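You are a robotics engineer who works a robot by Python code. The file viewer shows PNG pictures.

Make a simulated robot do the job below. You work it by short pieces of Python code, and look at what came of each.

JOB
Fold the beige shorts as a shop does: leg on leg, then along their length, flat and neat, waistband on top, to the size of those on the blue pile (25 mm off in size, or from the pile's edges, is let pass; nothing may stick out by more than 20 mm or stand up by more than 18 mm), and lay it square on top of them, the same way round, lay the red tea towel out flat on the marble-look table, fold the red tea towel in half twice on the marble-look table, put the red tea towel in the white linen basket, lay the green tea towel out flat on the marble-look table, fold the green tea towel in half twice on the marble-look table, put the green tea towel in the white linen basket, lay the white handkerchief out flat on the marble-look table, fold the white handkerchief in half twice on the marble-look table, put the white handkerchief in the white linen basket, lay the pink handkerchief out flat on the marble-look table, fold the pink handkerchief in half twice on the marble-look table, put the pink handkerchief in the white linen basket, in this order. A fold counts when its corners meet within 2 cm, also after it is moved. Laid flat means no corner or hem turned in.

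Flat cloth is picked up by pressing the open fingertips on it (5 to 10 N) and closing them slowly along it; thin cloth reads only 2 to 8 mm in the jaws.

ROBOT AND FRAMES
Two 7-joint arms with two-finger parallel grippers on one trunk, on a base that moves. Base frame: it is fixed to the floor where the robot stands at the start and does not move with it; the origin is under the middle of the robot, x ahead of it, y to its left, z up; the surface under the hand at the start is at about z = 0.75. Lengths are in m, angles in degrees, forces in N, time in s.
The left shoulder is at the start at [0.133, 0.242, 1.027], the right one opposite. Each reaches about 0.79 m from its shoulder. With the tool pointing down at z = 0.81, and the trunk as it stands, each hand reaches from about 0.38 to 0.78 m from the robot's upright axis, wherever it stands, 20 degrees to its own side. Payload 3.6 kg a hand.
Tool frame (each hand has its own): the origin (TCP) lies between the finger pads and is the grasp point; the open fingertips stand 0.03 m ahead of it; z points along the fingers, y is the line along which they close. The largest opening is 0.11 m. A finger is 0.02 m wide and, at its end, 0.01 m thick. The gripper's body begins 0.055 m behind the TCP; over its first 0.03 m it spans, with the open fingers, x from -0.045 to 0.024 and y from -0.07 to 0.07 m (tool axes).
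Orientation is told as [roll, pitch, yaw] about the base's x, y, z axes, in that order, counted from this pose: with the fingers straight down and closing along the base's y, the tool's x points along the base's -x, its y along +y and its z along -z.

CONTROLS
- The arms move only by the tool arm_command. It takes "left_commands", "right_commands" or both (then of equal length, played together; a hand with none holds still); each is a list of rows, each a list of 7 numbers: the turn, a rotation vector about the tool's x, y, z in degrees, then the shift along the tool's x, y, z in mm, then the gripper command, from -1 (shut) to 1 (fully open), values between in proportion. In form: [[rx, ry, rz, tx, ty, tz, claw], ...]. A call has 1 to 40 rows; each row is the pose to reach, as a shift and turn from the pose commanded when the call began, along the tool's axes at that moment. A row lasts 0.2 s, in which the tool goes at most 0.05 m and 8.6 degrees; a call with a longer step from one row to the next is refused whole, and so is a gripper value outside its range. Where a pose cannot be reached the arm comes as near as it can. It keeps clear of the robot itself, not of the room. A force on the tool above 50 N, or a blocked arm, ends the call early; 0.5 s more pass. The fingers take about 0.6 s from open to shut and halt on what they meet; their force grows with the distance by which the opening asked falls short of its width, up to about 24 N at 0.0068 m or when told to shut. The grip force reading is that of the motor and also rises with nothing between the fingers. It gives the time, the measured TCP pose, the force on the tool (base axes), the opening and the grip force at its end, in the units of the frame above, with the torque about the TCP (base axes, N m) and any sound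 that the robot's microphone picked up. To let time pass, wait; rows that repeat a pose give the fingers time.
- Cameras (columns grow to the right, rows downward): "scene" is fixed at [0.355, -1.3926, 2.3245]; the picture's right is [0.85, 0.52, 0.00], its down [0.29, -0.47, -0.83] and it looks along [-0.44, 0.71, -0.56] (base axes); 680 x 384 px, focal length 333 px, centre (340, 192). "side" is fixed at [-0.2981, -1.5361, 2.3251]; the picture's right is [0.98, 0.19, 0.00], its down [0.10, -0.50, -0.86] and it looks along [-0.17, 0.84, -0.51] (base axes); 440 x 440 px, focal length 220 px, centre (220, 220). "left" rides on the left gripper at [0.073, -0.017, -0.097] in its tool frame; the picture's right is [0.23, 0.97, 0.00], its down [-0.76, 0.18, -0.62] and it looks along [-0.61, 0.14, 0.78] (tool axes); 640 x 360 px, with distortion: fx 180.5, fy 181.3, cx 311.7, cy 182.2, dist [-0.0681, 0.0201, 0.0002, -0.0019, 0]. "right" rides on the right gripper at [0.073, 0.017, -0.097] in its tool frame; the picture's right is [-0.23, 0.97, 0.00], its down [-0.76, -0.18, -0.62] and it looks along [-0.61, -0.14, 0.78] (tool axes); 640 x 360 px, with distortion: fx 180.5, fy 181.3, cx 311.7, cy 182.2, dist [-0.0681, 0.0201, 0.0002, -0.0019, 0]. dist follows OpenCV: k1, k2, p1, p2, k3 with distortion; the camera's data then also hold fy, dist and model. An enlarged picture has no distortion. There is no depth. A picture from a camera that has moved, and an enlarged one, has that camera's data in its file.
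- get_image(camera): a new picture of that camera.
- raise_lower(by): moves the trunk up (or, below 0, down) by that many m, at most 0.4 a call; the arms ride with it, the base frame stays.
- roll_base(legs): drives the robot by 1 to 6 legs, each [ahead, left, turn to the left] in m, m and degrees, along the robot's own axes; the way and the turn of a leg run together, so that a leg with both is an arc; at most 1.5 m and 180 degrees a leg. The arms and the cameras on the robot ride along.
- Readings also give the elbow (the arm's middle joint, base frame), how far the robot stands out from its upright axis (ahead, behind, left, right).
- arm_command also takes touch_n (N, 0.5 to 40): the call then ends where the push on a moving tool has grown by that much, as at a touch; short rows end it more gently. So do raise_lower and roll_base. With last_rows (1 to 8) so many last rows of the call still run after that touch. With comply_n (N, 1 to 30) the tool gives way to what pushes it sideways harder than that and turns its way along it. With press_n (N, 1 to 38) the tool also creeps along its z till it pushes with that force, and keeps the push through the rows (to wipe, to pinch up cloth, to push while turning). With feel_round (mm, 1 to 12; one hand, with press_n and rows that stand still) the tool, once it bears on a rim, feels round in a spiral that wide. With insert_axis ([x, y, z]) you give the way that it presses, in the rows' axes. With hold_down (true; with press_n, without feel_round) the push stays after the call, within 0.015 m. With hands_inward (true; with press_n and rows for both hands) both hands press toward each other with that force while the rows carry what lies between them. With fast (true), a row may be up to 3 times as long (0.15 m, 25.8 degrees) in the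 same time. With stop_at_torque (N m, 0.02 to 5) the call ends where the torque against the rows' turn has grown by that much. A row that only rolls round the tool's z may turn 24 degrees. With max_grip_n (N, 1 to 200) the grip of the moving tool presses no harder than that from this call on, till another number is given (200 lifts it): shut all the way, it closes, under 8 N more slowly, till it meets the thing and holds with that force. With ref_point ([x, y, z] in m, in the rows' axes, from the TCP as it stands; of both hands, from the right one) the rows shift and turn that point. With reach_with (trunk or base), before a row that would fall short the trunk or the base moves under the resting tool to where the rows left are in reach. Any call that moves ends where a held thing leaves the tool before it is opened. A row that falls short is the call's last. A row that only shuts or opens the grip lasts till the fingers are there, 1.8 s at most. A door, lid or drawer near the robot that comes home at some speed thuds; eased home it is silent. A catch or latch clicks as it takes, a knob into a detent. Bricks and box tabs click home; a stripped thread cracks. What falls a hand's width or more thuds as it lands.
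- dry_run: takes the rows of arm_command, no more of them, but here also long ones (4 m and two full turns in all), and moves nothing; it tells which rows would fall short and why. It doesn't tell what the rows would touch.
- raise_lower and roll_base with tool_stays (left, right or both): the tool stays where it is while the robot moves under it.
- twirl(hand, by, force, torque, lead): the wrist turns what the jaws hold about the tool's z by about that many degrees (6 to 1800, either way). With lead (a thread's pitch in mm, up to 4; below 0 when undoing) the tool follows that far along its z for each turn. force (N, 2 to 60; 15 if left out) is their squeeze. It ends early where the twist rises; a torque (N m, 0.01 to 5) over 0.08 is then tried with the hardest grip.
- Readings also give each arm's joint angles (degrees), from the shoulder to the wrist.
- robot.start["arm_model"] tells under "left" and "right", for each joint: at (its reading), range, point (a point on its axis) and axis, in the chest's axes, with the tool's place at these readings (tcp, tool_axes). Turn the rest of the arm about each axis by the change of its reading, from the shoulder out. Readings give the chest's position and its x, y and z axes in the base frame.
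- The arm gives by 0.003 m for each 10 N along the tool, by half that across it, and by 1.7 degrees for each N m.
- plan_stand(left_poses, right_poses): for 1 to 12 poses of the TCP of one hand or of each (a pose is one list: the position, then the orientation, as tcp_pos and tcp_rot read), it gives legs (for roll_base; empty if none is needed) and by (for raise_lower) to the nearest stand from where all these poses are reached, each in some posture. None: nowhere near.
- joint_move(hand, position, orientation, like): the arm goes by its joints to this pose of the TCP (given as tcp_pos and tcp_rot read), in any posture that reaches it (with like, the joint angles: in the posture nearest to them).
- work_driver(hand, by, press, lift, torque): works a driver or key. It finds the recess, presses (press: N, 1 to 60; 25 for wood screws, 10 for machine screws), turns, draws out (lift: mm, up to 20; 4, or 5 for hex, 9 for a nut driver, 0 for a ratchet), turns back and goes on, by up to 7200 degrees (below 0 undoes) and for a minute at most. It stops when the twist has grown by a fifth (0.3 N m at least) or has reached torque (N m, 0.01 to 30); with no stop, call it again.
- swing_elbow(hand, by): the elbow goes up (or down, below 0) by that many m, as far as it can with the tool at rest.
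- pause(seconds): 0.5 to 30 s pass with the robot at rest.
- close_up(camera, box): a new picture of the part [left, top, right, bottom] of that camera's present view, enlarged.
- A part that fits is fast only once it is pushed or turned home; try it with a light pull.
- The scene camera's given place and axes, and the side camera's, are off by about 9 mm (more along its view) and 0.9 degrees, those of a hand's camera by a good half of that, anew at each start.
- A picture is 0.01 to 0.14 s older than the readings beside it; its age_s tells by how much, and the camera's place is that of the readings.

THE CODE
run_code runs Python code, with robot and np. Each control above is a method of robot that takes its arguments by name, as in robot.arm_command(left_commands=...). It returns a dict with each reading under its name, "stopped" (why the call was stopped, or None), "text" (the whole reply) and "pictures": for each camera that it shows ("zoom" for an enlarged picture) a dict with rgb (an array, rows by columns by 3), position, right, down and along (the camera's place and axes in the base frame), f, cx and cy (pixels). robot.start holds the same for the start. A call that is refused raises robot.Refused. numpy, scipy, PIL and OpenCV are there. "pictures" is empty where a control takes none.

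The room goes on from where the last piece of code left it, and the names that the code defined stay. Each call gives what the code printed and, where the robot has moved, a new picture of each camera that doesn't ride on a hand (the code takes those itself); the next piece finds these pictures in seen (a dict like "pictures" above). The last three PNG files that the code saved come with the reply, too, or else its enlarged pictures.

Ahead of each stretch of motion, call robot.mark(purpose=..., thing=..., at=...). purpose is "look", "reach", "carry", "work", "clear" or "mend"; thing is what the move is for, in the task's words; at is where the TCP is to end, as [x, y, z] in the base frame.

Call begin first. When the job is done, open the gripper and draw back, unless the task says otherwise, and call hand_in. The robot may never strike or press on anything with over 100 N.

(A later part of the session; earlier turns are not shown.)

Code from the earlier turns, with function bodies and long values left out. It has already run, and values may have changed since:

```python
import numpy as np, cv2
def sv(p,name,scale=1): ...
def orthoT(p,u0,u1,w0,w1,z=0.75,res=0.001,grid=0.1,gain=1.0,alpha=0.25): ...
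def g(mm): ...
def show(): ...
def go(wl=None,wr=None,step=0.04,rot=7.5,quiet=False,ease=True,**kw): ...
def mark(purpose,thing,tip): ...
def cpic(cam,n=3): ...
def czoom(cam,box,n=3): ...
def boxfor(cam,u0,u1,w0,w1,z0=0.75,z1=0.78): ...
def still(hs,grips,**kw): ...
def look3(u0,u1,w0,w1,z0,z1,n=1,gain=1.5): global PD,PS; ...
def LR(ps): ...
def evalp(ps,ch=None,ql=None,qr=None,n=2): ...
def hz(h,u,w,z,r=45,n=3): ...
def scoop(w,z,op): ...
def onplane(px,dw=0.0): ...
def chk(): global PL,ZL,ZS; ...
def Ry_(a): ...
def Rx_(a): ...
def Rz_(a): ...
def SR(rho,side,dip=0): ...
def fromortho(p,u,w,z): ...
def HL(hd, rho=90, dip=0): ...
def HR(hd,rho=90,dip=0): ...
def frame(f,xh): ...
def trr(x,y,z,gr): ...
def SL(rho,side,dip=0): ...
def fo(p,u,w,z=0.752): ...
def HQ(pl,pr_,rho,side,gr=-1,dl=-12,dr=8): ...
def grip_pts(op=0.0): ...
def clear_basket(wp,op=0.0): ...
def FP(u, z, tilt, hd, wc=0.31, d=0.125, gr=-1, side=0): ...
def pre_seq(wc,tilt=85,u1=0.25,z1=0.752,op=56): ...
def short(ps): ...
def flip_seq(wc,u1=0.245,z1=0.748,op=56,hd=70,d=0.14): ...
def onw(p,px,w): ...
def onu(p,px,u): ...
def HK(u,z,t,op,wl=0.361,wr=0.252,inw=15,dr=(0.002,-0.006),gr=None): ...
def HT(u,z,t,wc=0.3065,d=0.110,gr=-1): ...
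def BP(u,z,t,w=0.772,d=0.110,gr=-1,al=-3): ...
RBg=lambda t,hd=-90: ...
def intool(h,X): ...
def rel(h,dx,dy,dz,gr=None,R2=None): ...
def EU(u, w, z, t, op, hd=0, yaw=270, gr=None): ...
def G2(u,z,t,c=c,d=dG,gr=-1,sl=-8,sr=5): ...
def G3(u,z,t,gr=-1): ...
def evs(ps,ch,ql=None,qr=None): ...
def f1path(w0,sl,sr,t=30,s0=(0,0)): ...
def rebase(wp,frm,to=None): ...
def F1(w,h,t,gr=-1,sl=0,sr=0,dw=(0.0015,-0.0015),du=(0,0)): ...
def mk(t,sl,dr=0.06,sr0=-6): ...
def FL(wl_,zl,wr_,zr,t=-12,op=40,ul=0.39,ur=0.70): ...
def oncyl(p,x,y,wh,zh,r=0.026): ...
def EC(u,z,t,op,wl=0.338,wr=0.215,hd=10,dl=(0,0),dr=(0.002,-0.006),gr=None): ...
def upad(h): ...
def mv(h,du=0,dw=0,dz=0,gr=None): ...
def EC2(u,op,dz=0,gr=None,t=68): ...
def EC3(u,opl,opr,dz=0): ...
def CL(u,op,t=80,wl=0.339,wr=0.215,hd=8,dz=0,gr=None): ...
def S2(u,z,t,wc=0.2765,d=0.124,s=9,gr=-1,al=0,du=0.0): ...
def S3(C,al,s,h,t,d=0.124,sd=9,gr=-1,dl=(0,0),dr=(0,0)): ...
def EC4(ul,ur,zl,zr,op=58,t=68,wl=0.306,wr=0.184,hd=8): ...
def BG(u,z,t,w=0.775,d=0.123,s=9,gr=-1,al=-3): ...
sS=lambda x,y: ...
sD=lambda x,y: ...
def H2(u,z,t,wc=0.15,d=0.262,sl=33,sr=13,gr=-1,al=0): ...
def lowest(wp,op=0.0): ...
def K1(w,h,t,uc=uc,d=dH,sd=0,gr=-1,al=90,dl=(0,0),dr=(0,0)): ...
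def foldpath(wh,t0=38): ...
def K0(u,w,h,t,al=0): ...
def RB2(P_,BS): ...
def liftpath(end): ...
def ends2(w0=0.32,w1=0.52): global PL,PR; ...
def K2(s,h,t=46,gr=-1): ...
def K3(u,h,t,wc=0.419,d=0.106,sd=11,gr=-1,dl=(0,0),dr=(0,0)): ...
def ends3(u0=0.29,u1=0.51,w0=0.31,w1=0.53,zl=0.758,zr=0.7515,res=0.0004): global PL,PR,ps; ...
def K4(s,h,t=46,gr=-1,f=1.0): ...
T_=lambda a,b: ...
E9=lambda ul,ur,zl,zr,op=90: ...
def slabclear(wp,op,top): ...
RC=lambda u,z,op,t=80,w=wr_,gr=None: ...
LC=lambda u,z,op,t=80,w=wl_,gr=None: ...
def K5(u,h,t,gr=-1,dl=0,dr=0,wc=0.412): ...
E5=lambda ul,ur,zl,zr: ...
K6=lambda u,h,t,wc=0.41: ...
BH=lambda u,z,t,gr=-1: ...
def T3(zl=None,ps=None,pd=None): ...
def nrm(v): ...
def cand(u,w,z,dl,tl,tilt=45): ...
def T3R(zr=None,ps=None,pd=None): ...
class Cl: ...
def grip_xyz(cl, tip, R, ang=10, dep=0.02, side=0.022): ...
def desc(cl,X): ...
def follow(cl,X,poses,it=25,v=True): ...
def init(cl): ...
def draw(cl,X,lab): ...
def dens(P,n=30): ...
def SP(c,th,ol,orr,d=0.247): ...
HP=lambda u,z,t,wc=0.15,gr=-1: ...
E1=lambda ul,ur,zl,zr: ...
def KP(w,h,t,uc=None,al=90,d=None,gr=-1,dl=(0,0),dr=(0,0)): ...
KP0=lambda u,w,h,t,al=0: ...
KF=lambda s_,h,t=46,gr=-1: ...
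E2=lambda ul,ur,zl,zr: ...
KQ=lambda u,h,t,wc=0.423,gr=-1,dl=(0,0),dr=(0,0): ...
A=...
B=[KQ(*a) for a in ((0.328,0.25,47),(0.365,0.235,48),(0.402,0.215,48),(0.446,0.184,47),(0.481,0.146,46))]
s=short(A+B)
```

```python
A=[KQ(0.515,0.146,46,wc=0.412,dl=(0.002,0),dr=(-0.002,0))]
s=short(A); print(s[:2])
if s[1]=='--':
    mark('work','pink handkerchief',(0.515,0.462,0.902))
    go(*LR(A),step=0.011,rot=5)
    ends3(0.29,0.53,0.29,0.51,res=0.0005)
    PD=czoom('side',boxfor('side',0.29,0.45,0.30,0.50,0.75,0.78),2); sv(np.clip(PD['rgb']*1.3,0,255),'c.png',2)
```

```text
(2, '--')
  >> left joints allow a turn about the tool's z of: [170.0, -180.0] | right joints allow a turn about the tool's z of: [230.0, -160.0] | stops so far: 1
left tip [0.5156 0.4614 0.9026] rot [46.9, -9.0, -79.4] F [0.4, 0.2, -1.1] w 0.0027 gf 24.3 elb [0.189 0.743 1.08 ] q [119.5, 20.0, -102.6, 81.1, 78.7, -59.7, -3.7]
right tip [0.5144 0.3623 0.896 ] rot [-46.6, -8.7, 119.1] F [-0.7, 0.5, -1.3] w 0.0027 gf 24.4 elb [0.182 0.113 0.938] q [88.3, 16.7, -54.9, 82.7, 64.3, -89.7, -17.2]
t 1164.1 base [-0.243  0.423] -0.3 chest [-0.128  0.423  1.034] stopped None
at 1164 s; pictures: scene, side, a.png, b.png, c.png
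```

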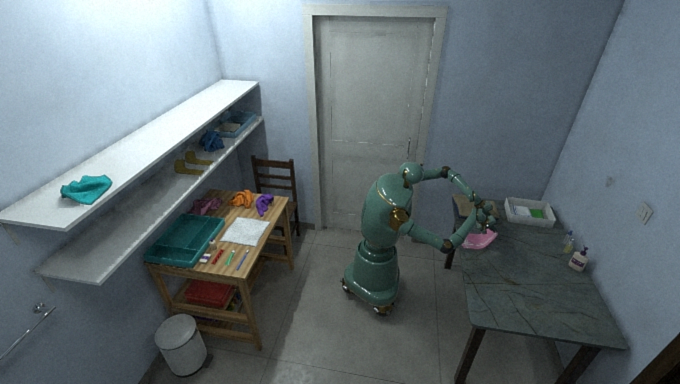

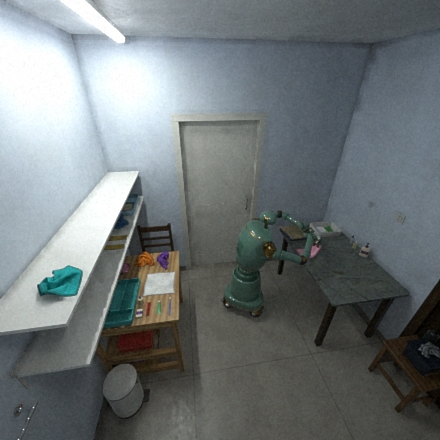

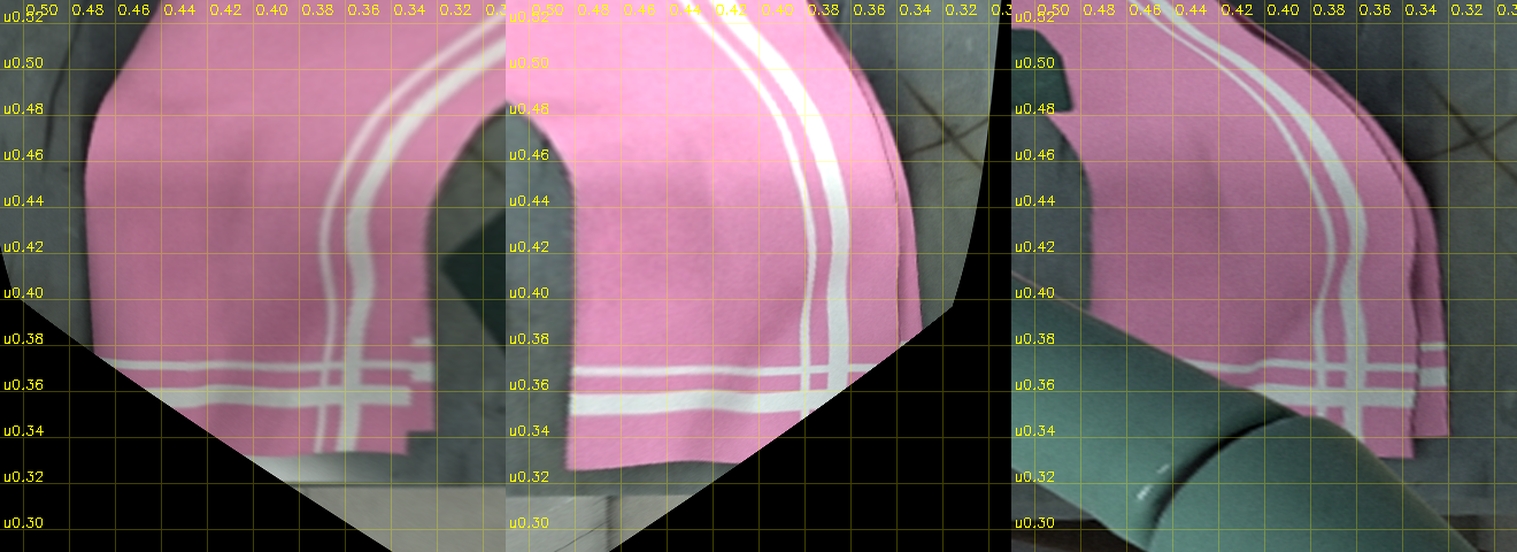

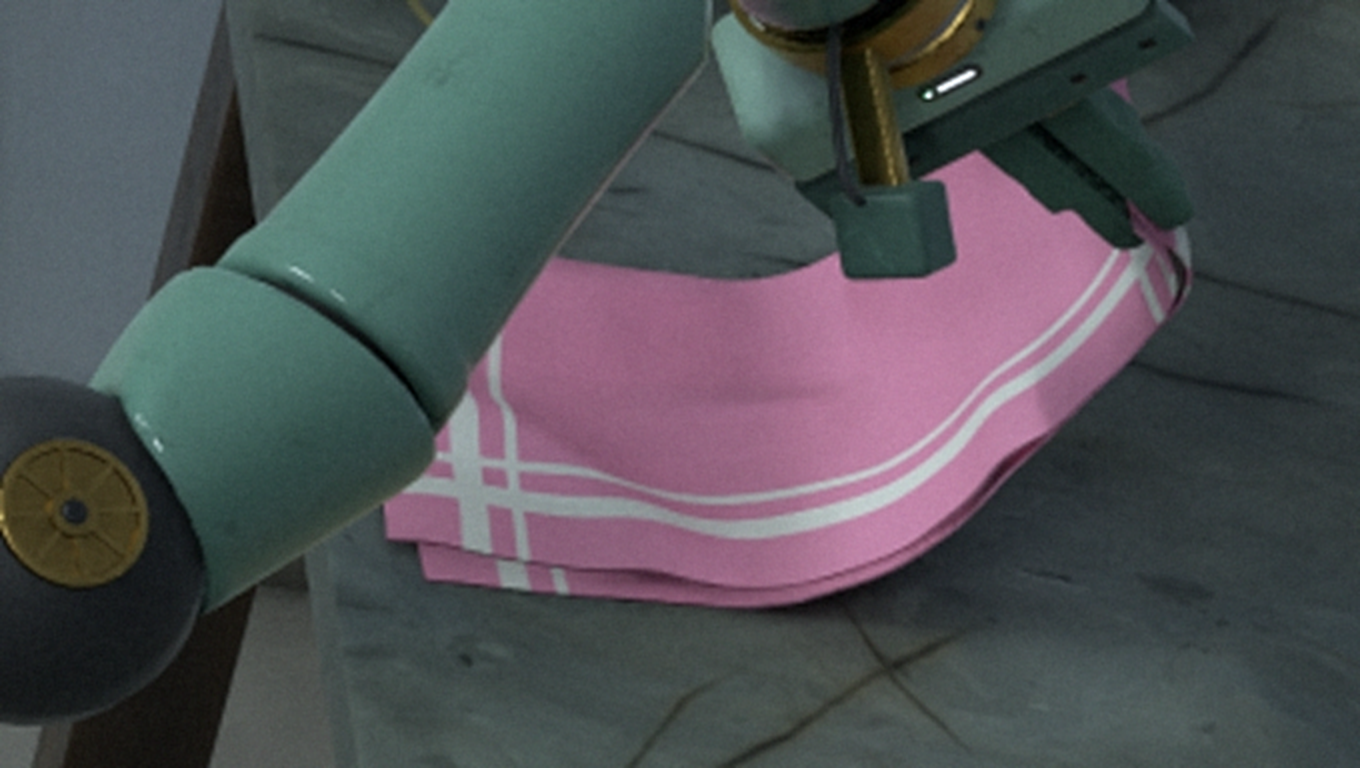

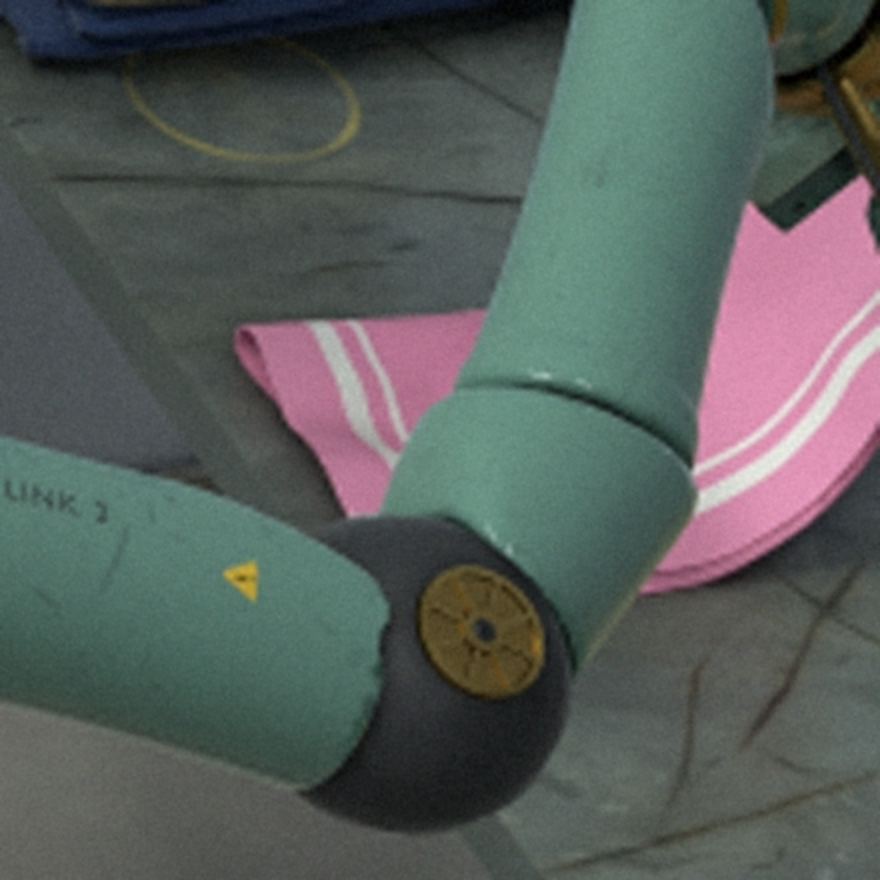

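```python
for t1 in (15,8,0):
    A=[KQ(0.475,0.186,(46+t1)/2,wc=0.413),KQ(0.425,0.228,t1,wc=0.413),KQ(0.462,0.192,t1+6,wc=0.413),KQ(0.49,0.146,27,wc=0.412)]
    print(t1,short(A)[:2],evalp(A,n=3))
```

```text
15 (8, '--')  l e0.000/0 marg [39, 39, 46, 64, 30, 70, 155] minelbz 1.09 r e0.000/0 marg [62, 36, 89, 62, 45, 38, 157] minelbz 0.95 gap 0.143
8 (10, '--')  l e0.000/0 marg [41, 35, 46, 55, 21, 61, 154] minelbz 1.09 r e0.000/0 marg [59, 32, 89, 56, 38, 33, 157] minelbz 0.96 gap 0.143
0 (12, '--')  l e0.000/0 marg [43, 27, 47, 38, 15, 45, 154] minelbz 1.07 r e0.000/0 marg [56, 26, 89, 40, 31, 26, 157] minelbz 0.96 gap 0.143
at 1164 s; pictures: scene, side
```

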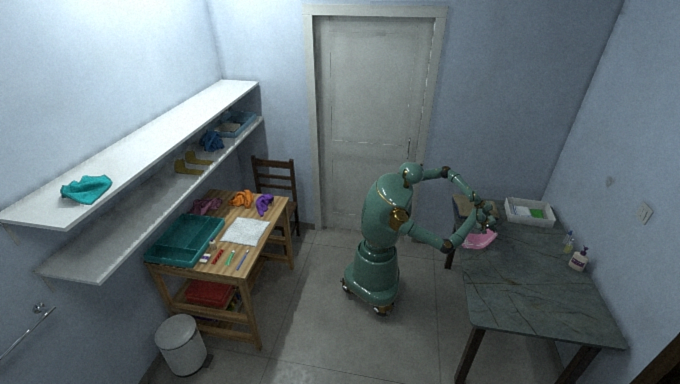

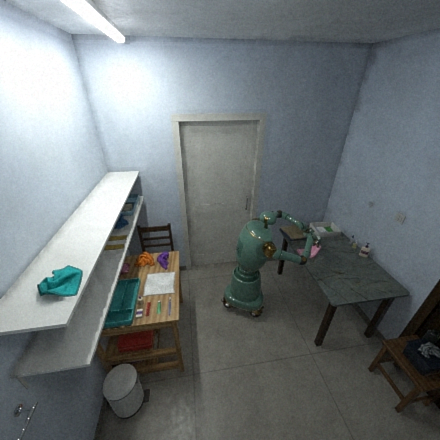

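```python
A=[KQ(0.474,0.192,21,wc=0.413),KQ(0.425,0.236,-4,wc=0.413,dl=(-0.001,0),dr=(0.001,0))]
s=short(A); print(s[:2],evalp(A,n=3))
if s[1]=='--':
    mark('mend','pink handkerchief',(0.425,0.463,0.99))
    go(*LR(A),step=0.014,rot=5)
    ends3(0.29,0.45,0.29,0.51,res=0.0005)
    ZR=hz('right',0.35,0.345,0.752,r=40,n=2); sv(np.clip(ZR['rgb']*1.3,0,255),'c.png',2)
else: print(s[2])
```

```text
(8, '--')  l e0.000/0 marg [44, 22, 47, 28, 14, 32, 155] minelbz 1.09 r e0.000/0 marg [53, 22, 91, 29, 28, 20, 157] minelbz 0.96 gap 0.143
  >> left joints allow a turn about the tool's z of: [180.0, -180.0] | right joints allow a turn about the tool's z of: [180.0, -180.0] | stops so far: 1
left tip [0.4232 0.4624 0.9926] rot [-4.4, -12.8, -69.1] F [0.3, -0.1, -0.4] w 0.0027 gf 24.3 elb [0.187 0.629 1.123] q [125.2, -1.0, -86.1, 28.4, 155.3, -129.5, -8.4]
right tip [0.4264 0.3625 0.9852] rot [3.9, -13.0, 109.2] F [-0.4, 0.1, -1.2] w 0.0027 gf 24.1 elb [0.195 0.205 1.09 ] q [116.5, -0.2, -55.9, 32.7, 135.9, -144.2, 2.4]
t 1167.0 base [-0.243  0.423] -0.3 chest [-0.129  0.423  1.036] stopped None
at 1167 s; pictures: scene, side, a.png, b.png, c.png
```

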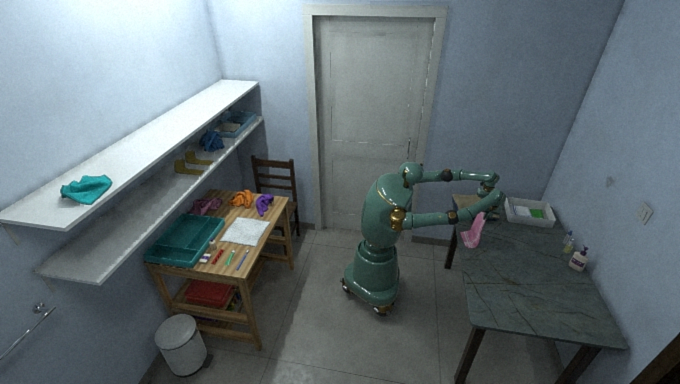

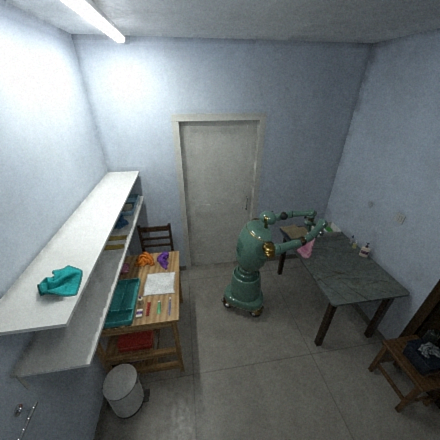

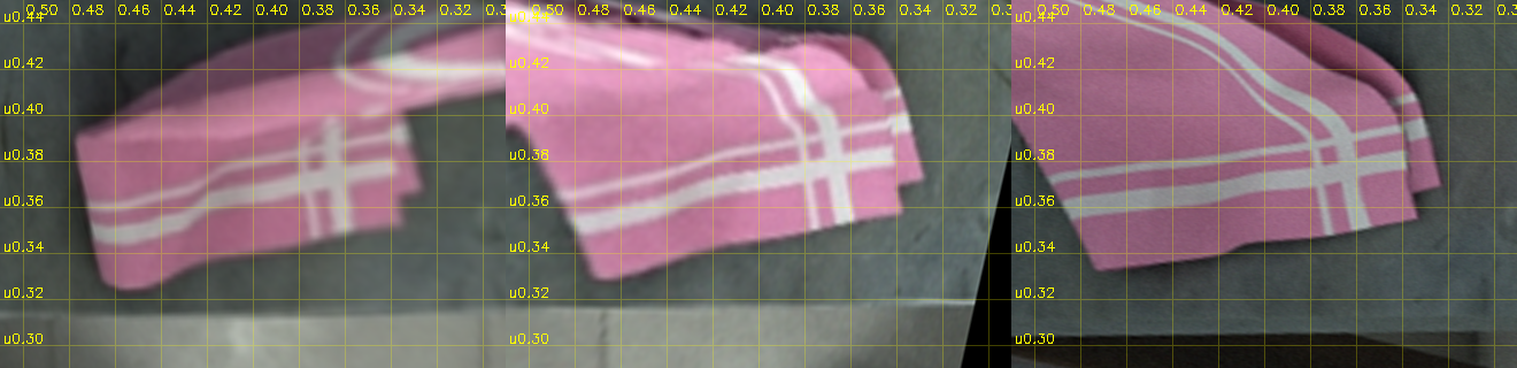

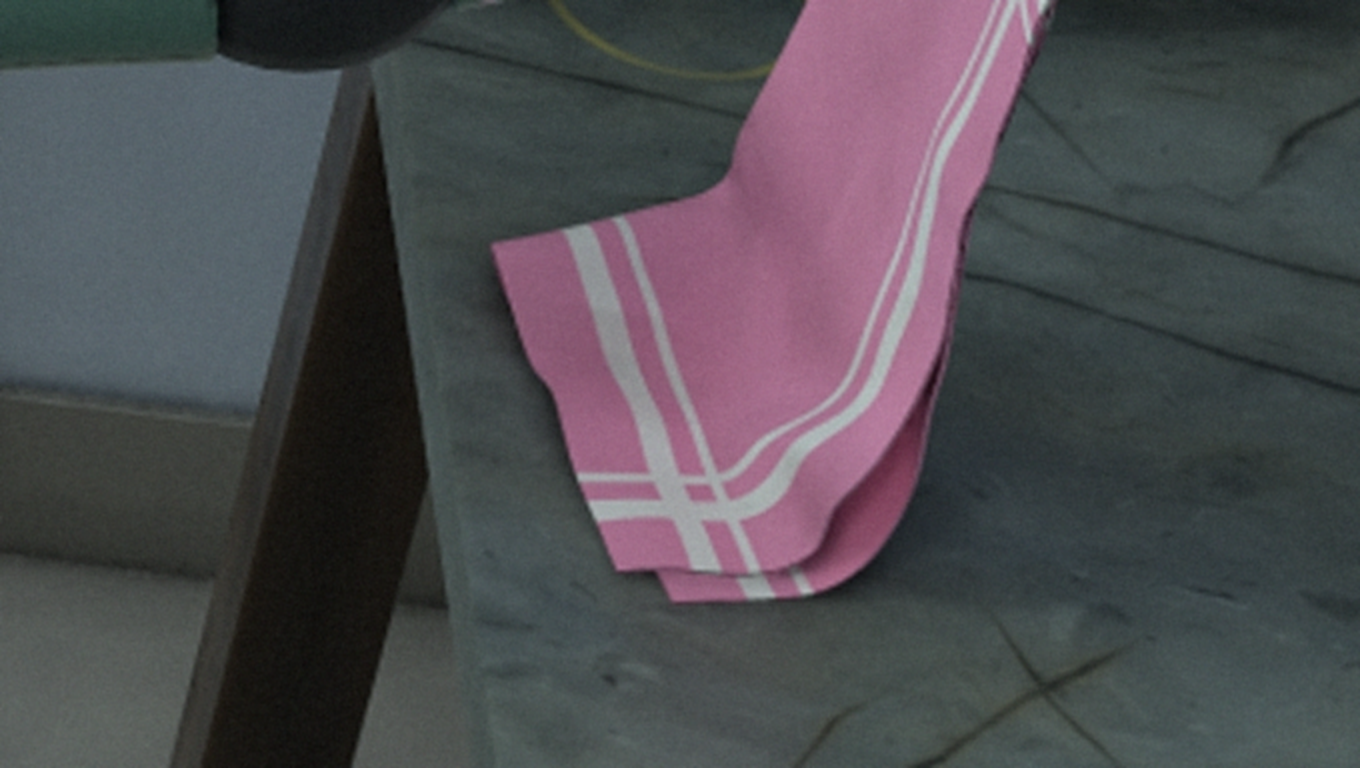

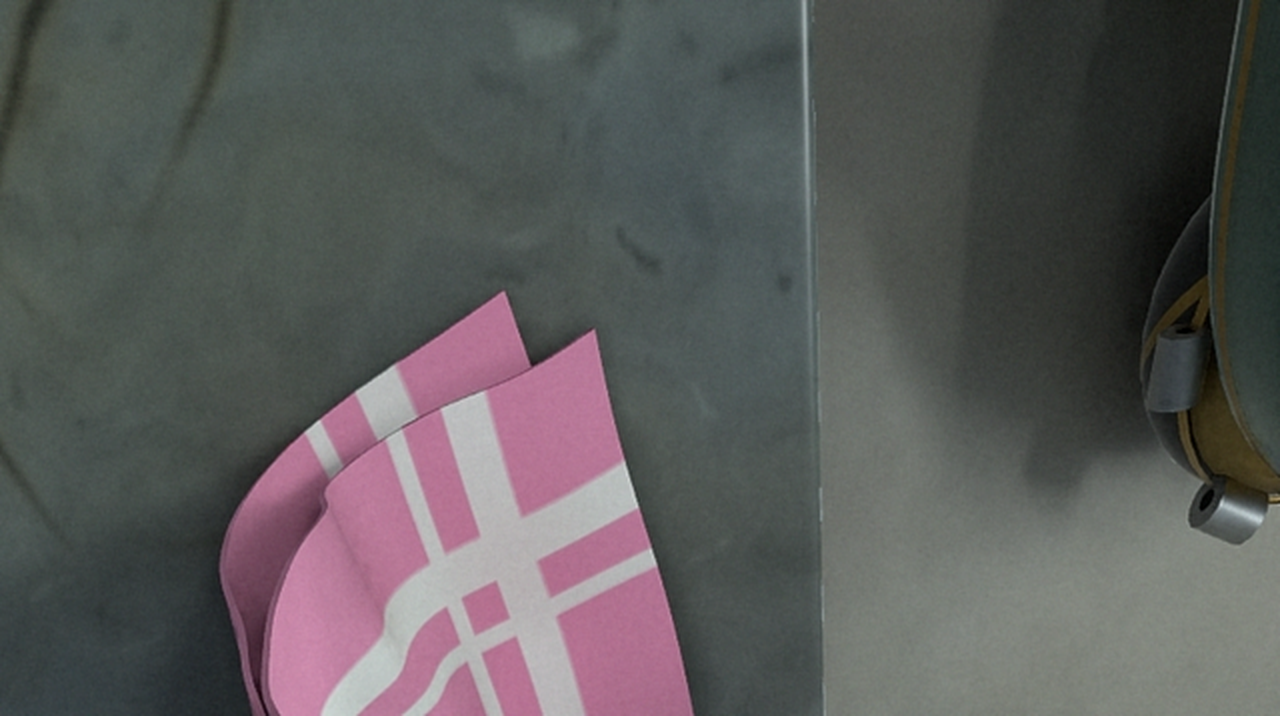

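```python
for t1 in (0,6,12):
    A=[KQ(0.385,0.265,(t1-4)/2,wc=0.415),KQ(0.335,0.292,t1,wc=0.417),KQ(0.295,0.29,t1,wc=0.418),KQ(0.293,0.262,t1,wc=0.418),KQ(0.345,0.25,t1,wc=0.418),KQ(0.395,0.232,t1,wc=0.418),KQ(0.44,0.208,t1+4,wc=0.418)]
    print(t1,short(A)[:2],evalp(A,n=3))
```

```text
0 (10, '--')  l e0.000/0 marg [43, 27, 71, 38, 7, 24, 146] minelbz 1.08 r e0.000/0 marg [44, 27, 74, 40, 8, 19, 147] minelbz 1.07 gap 0.144
6 (10, '--')  l e0.000/0 marg [41, 28, 69, 40, 14, 34, 149] minelbz 1.08 r e0.000/0 marg [49, 27, 81, 42, 14, 20, 142] minelbz 1.04 gap 0.144
12 (10, '--')  l e0.000/0 marg [38, 29, 67, 42, 15, 37, 151] minelbz 1.08 r e0.000/0 marg [52, 28, 86, 44, 20, 21, 138] minelbz 1.02 gap 0.144
at 1167 s; pictures: scene, side
```

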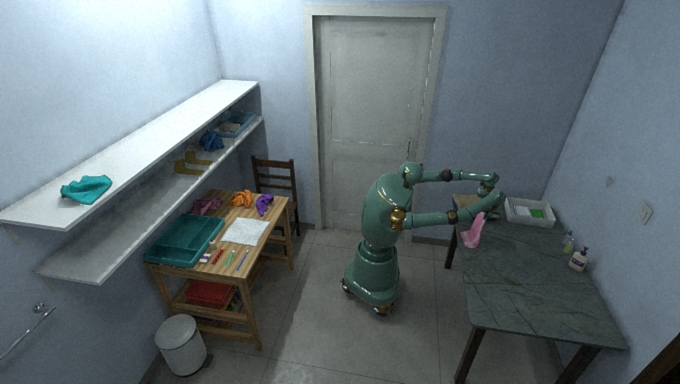

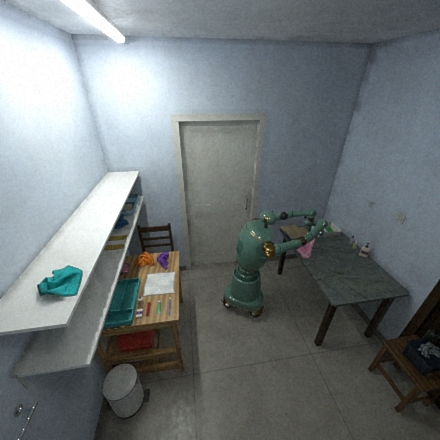

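```python
A=[KQ(0.385,0.268,-2,wc=0.415),KQ(0.335,0.297,0,wc=0.417)]
s=short(A); print(s[:2])
if s[1]=='--':
    mark('mend','pink handkerchief',(0.335,0.467,1.05))
    go(*LR(A),step=0.014,rot=5)
    robot.pause(seconds=1.5)
    look3(0.29,0.39,0.32,0.50,0.75,0.86,n=1,gain=1.4)
    ZR=hz('right',0.335,0.37,0.78,r=45,n=1); ZL=hz('left',0.335,0.42,0.78,r=45,n=1); sv(np.clip(np.vstack([ZL['rgb'],ZR['rgb']])*1.3,0,255),'c.png',2)
else: print(s[2])
```

```text
(4, '--')
  >> left joints allow a turn about the tool's z of: [220.0, -170.0] | right joints allow a turn about the tool's z of: [170.0, -220.0] | stops so far: 1
left tip [0.3343 0.4674 1.0527] rot [0.1, -12.8, -69.8] F [0.1, 0.1, -0.5] w 0.0027 gf 24.2 elb [0.17  0.727 1.155] q [132.1, 17.2, -81.7, 70.4, 157.7, -124.7, 14.2]
right tip [0.3353 0.368  1.0468] rot [0.4, -13.2, 110.1] F [-0.4, 0.1, -1.3] w 0.0027 gf 24.2 elb [0.184 0.12  1.115] q [122.5, 15.9, -66.3, 71.0, 156.4, -139.9, 25.9]
t 1170.0 base [-0.243  0.423] -0.3 chest [-0.128  0.423  1.034] stopped None
at 1172 s; pictures: scene, side, a.png, b.png, c.png
```

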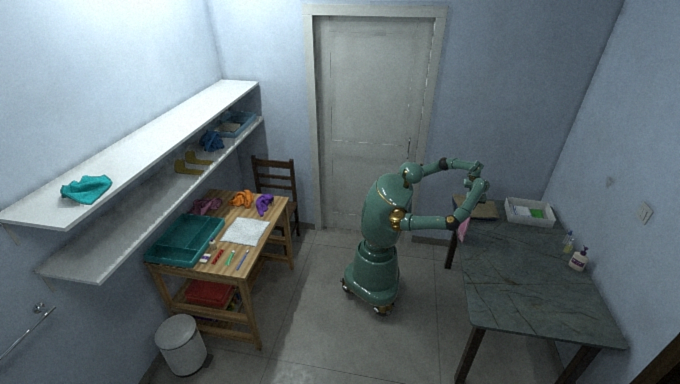

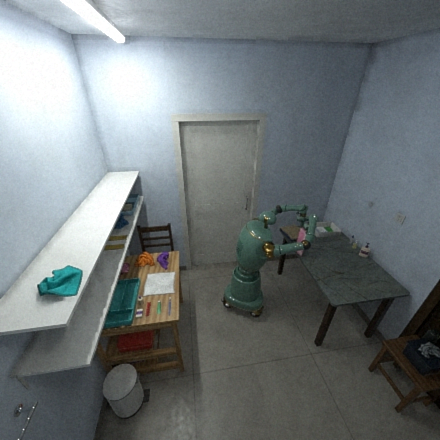

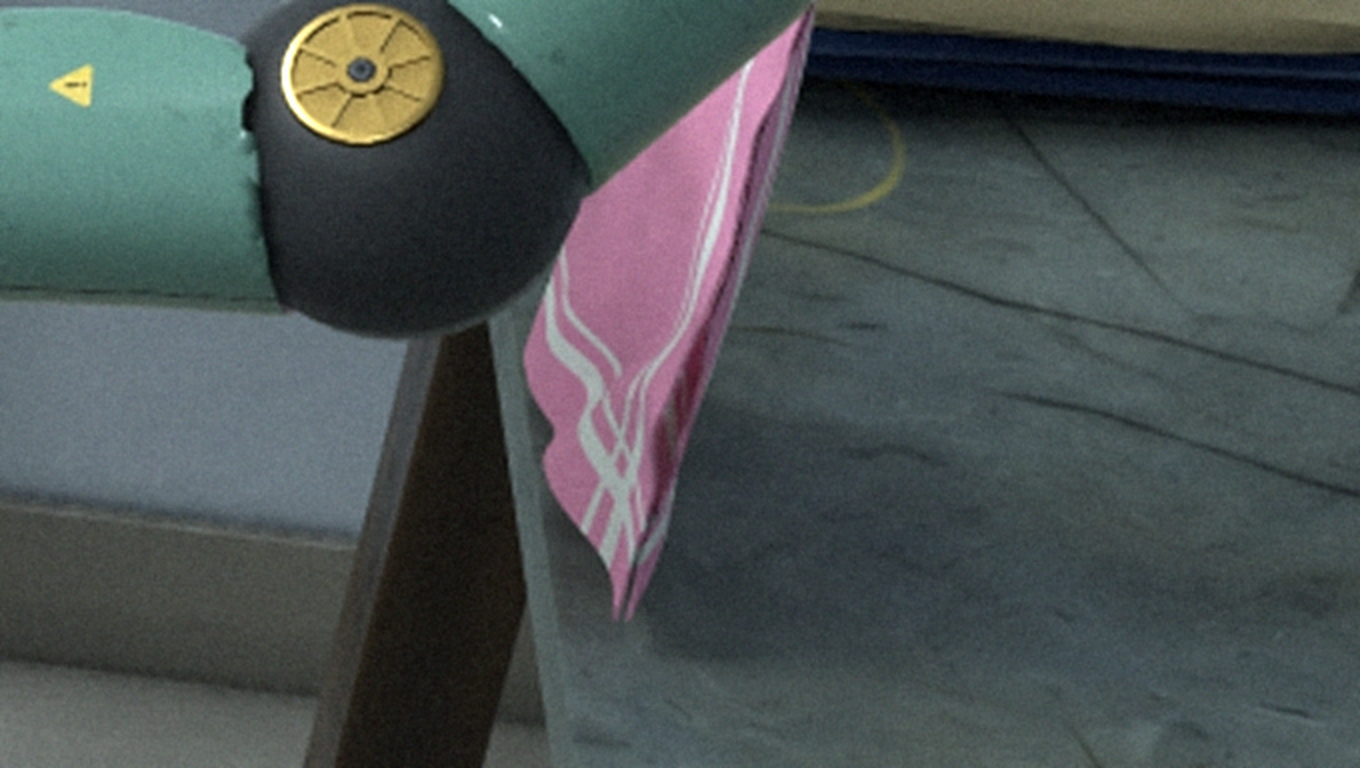

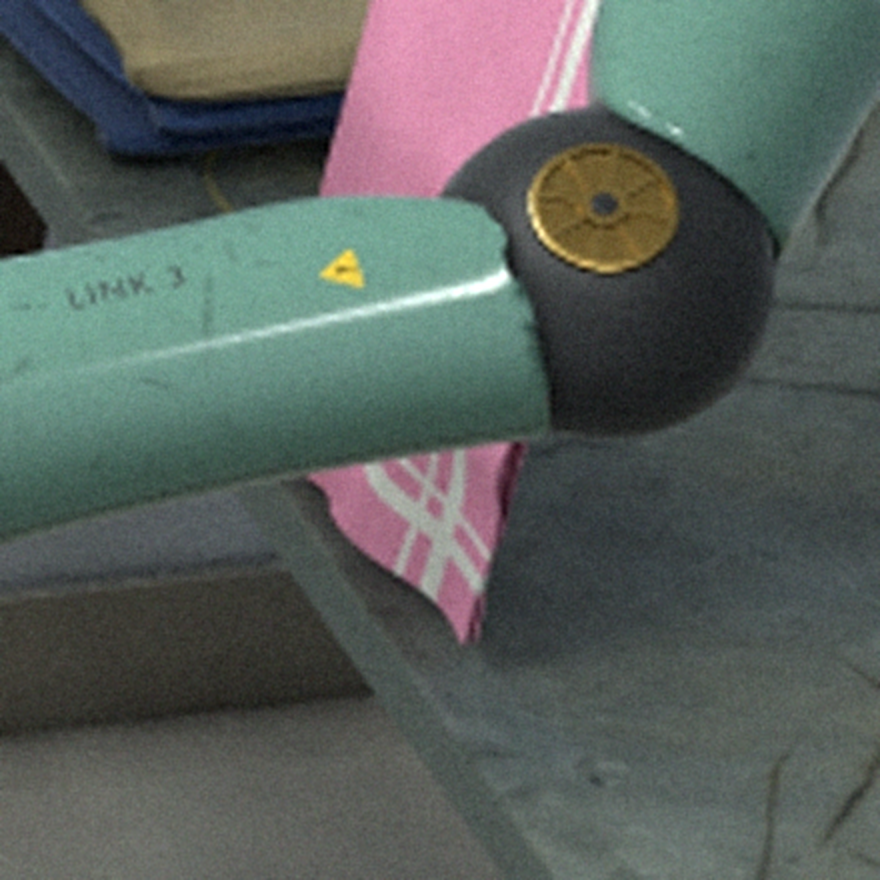

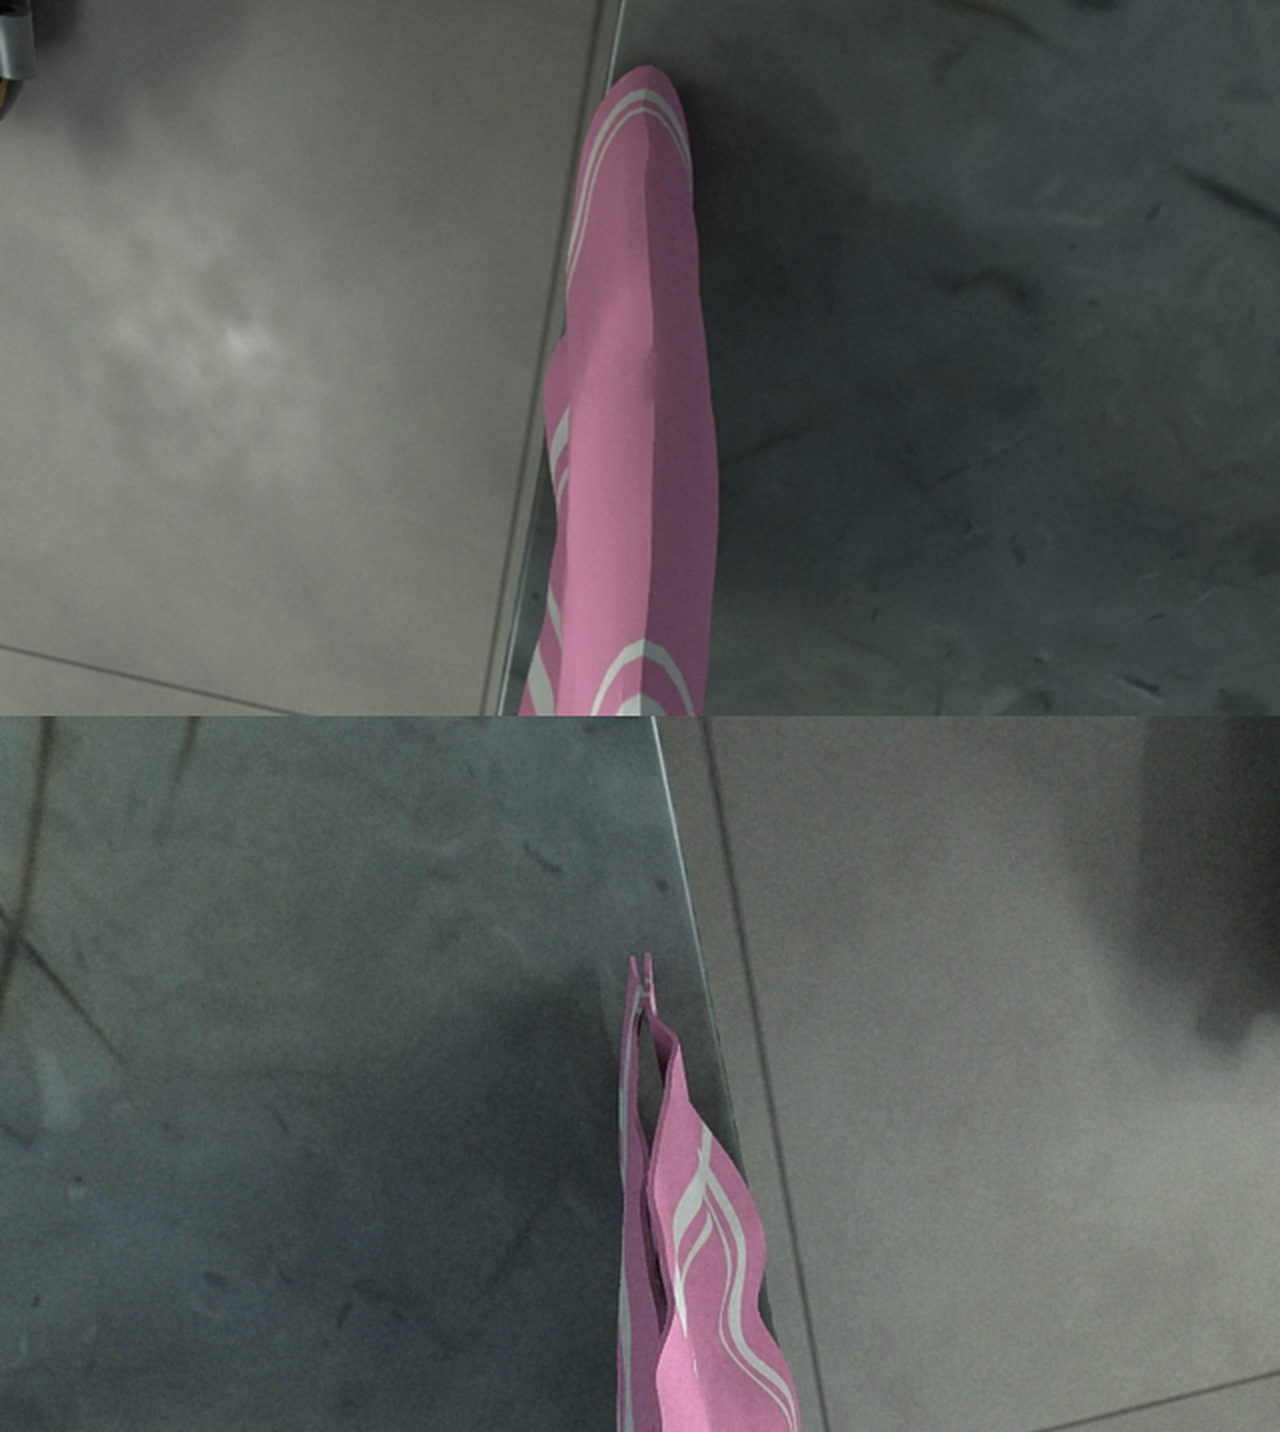

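```python
A=[KQ(u,h,t,wc=0.417) for u,h,t in ((0.34,0.283,0),(0.362,0.274,0),(0.40,0.256,1),(0.443,0.229,5),(0.482,0.19,16))]
s=short(A); print(s[:2],evalp(A,n=2))
if s[1]=='--':
    mark('work','pink handkerchief',(0.482,0.467,0.946))
    go(*LR(A),step=0.012,rot=5)
    ends3(0.29,0.47,0.29,0.51,res=0.0005)
    ZR=hz('right',0.37,0.345,0.752,r=45,n=2); sv(np.clip(ZR['rgb']*1.3,0,255),'c.png',2)
else: print(s[2])
```

```text
(6, '--')  l e0.000/0 marg [44, 27, 75, 42, 9, 25, 150] minelbz 1.04 r e0.000/0 marg [47, 28, 79, 43, 9, 26, 149] minelbz 1.04 gap 0.144
  >> left joints allow a turn about the tool's z of: [160.0, -210.0] | right joints allow a turn about the tool's z of: [190.0, -160.0] | stops so far: 1
left tip [0.4811 0.4653 0.9454] rot [16.3, -12.6, -74.0] F [0.1, 0.3, -0.3] w 0.0027 gf 23.6 elb [0.2   0.686 1.076] q [115.9, 9.3, -77.2, 52.1, 118.2, -102.7, -16.7]
right tip [0.4838 0.3658 0.9406] rot [-16.6, -12.3, 113.6] F [-0.4, 0.2, -1.2] w 0.0027 gf 24.0 elb [0.201 0.17  1.031] q [105.7, 5.9, -53.2, 52.5, 103.3, -117.8, -13.0]
t 1176.3 base [-0.243  0.423] -0.3 chest [-0.128  0.423  1.035] stopped None
at 1176 s; pictures: scene, side, a.png, b.png, c.png
```

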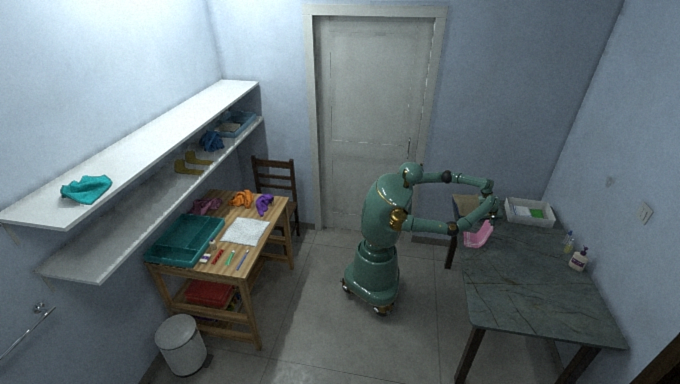

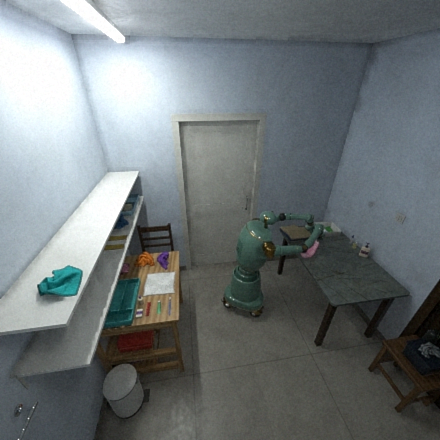

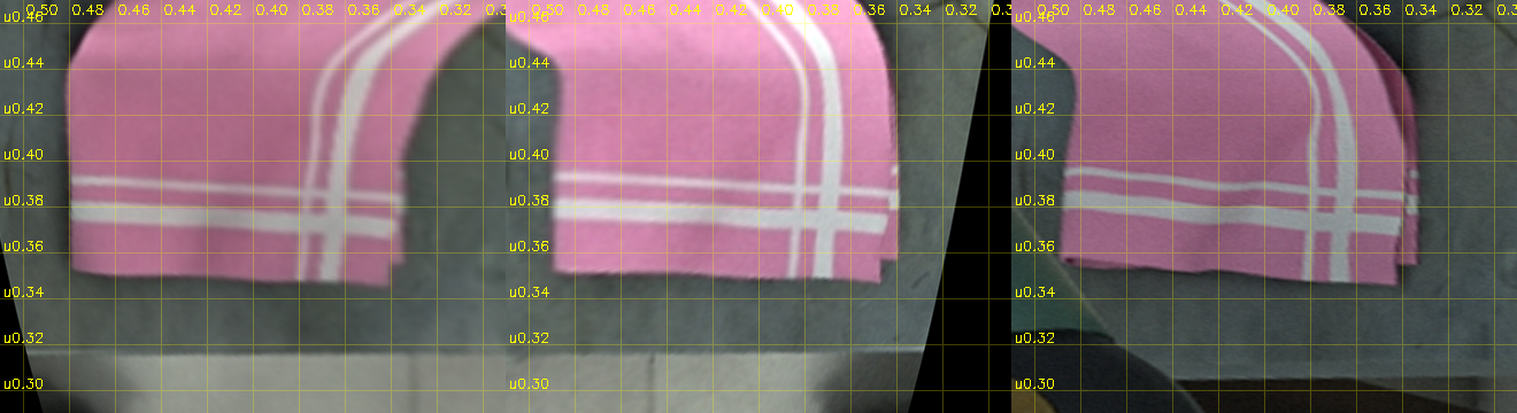

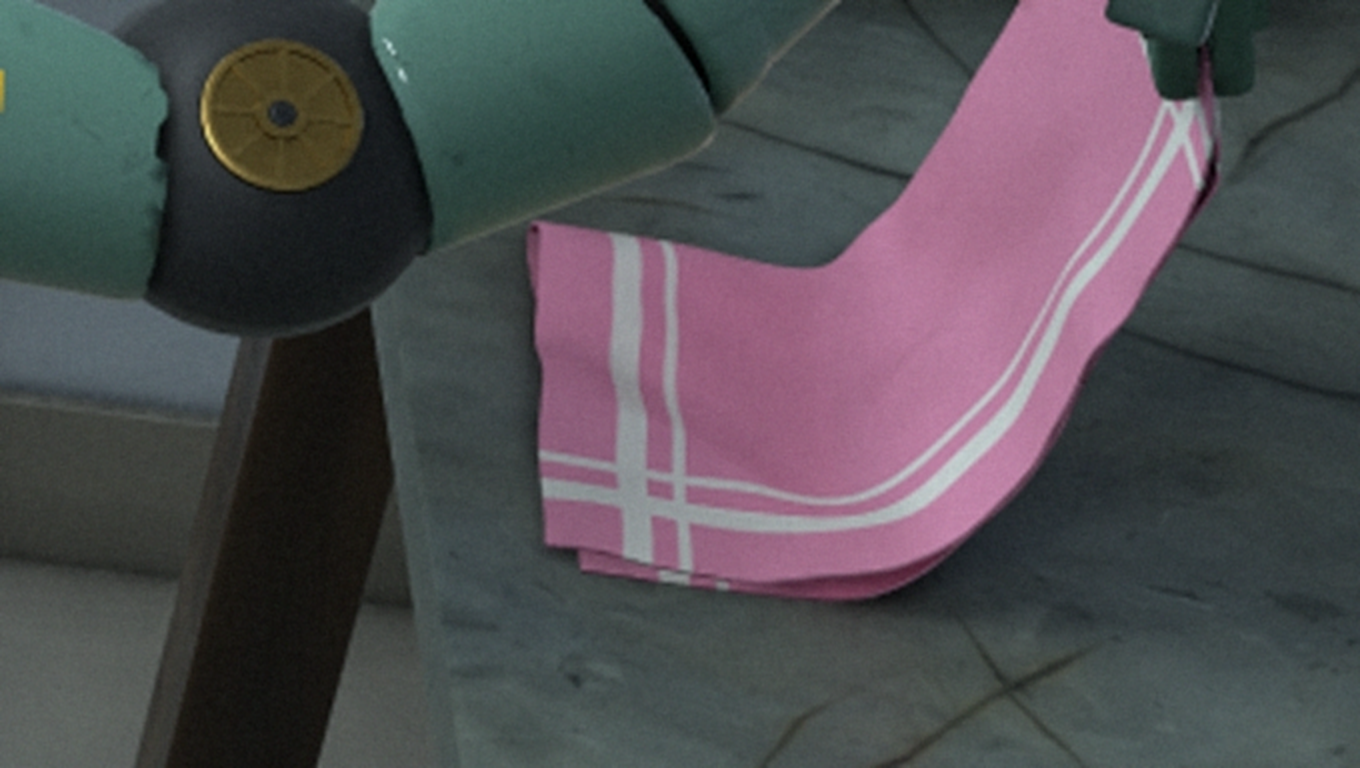

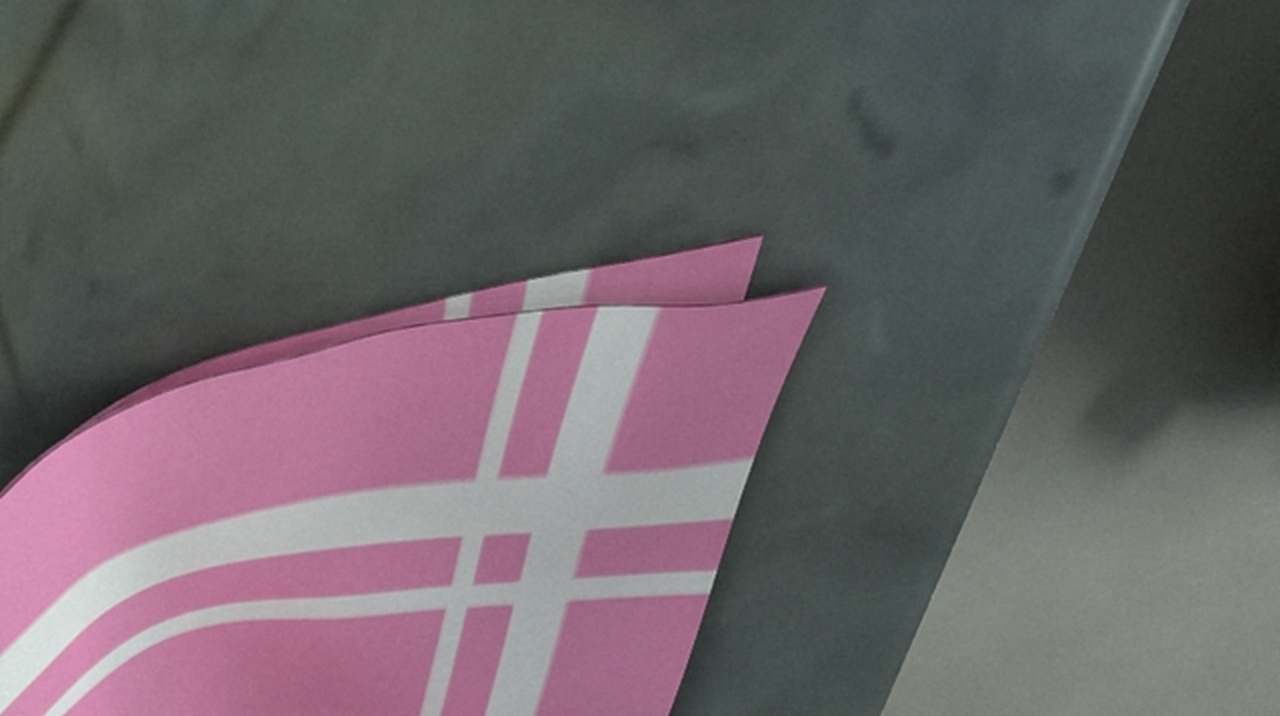

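```python
Cu=0.366
A=[KQ(0.497,0.157,30,wc=0.416)]+[KQ(Cu+s_,h,t,wc=wc,dl=(0.001,0),dr=(-0.001,0)) for s_,h,t,wc in ((0.113,0.131,41,0.415),(0.08,0.113,46,0.414),(0.052,0.09,46,0.413),(0.03,0.062,46,0.4125),(0.015,0.038,46,0.4125),(0.008,0.024,46,0.4125))]
s=short(A); print(s[:2],evalp(A,n=2))
if s[1]=='--':
    mark('work','pink handkerchief',(0.374,0.462,0.78))
    go(*LR(A),step=0.012,rot=5)
    ends3(0.31,0.53,0.29,0.51,res=0.0004)
    zl=czoom('left',[230,70,410,171],2); zr=czoom('right',[230,70,410,171],2); sv(np.clip(np.vstack([zl['rgb'],zr['rgb']])*1.3,0,255),'c.png',1.6)
else: print(s[2])
```

```text
(9, '--')  l e0.000/0 marg [57, 37, 58, 30, 56, 70, 150] minelbz 0.94 r e0.000/0 marg [69, 33, 83, 29, 69, 53, 157] minelbz 0.85 gap 0.144
  >> left joints allow a turn about the tool's z of: [240.0, -210.0] | right joints allow a turn about the tool's z of: [180.0, -240.0] | stops so far: 1
left tip [0.3734 0.4619 0.7801] rot [46.8, -9.4, -79.1] F [0.5, 0.9, -1.2] w 0.0027 gf 24.0 elb [0.167 0.795 0.957] q [94.0, 30.2, -92.8, 114.4, 52.6, -84.1, 24.4]
right tip [0.3746 0.3632 0.7729] rot [-46.6, -9.3, 119.4] F [-0.5, -0.3, -1.1] w 0.0027 gf 23.4 elb [0.116 0.052 0.855] q [68.5, 29.0, -64.4, 115.0, 49.2, -93.1, 4.2]
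t 1180.8 base [-0.243  0.423] -0.3 chest [-0.128  0.423  1.034] stopped None
at 1181 s; pictures: scene, side, a.png, b.png, c.png
```

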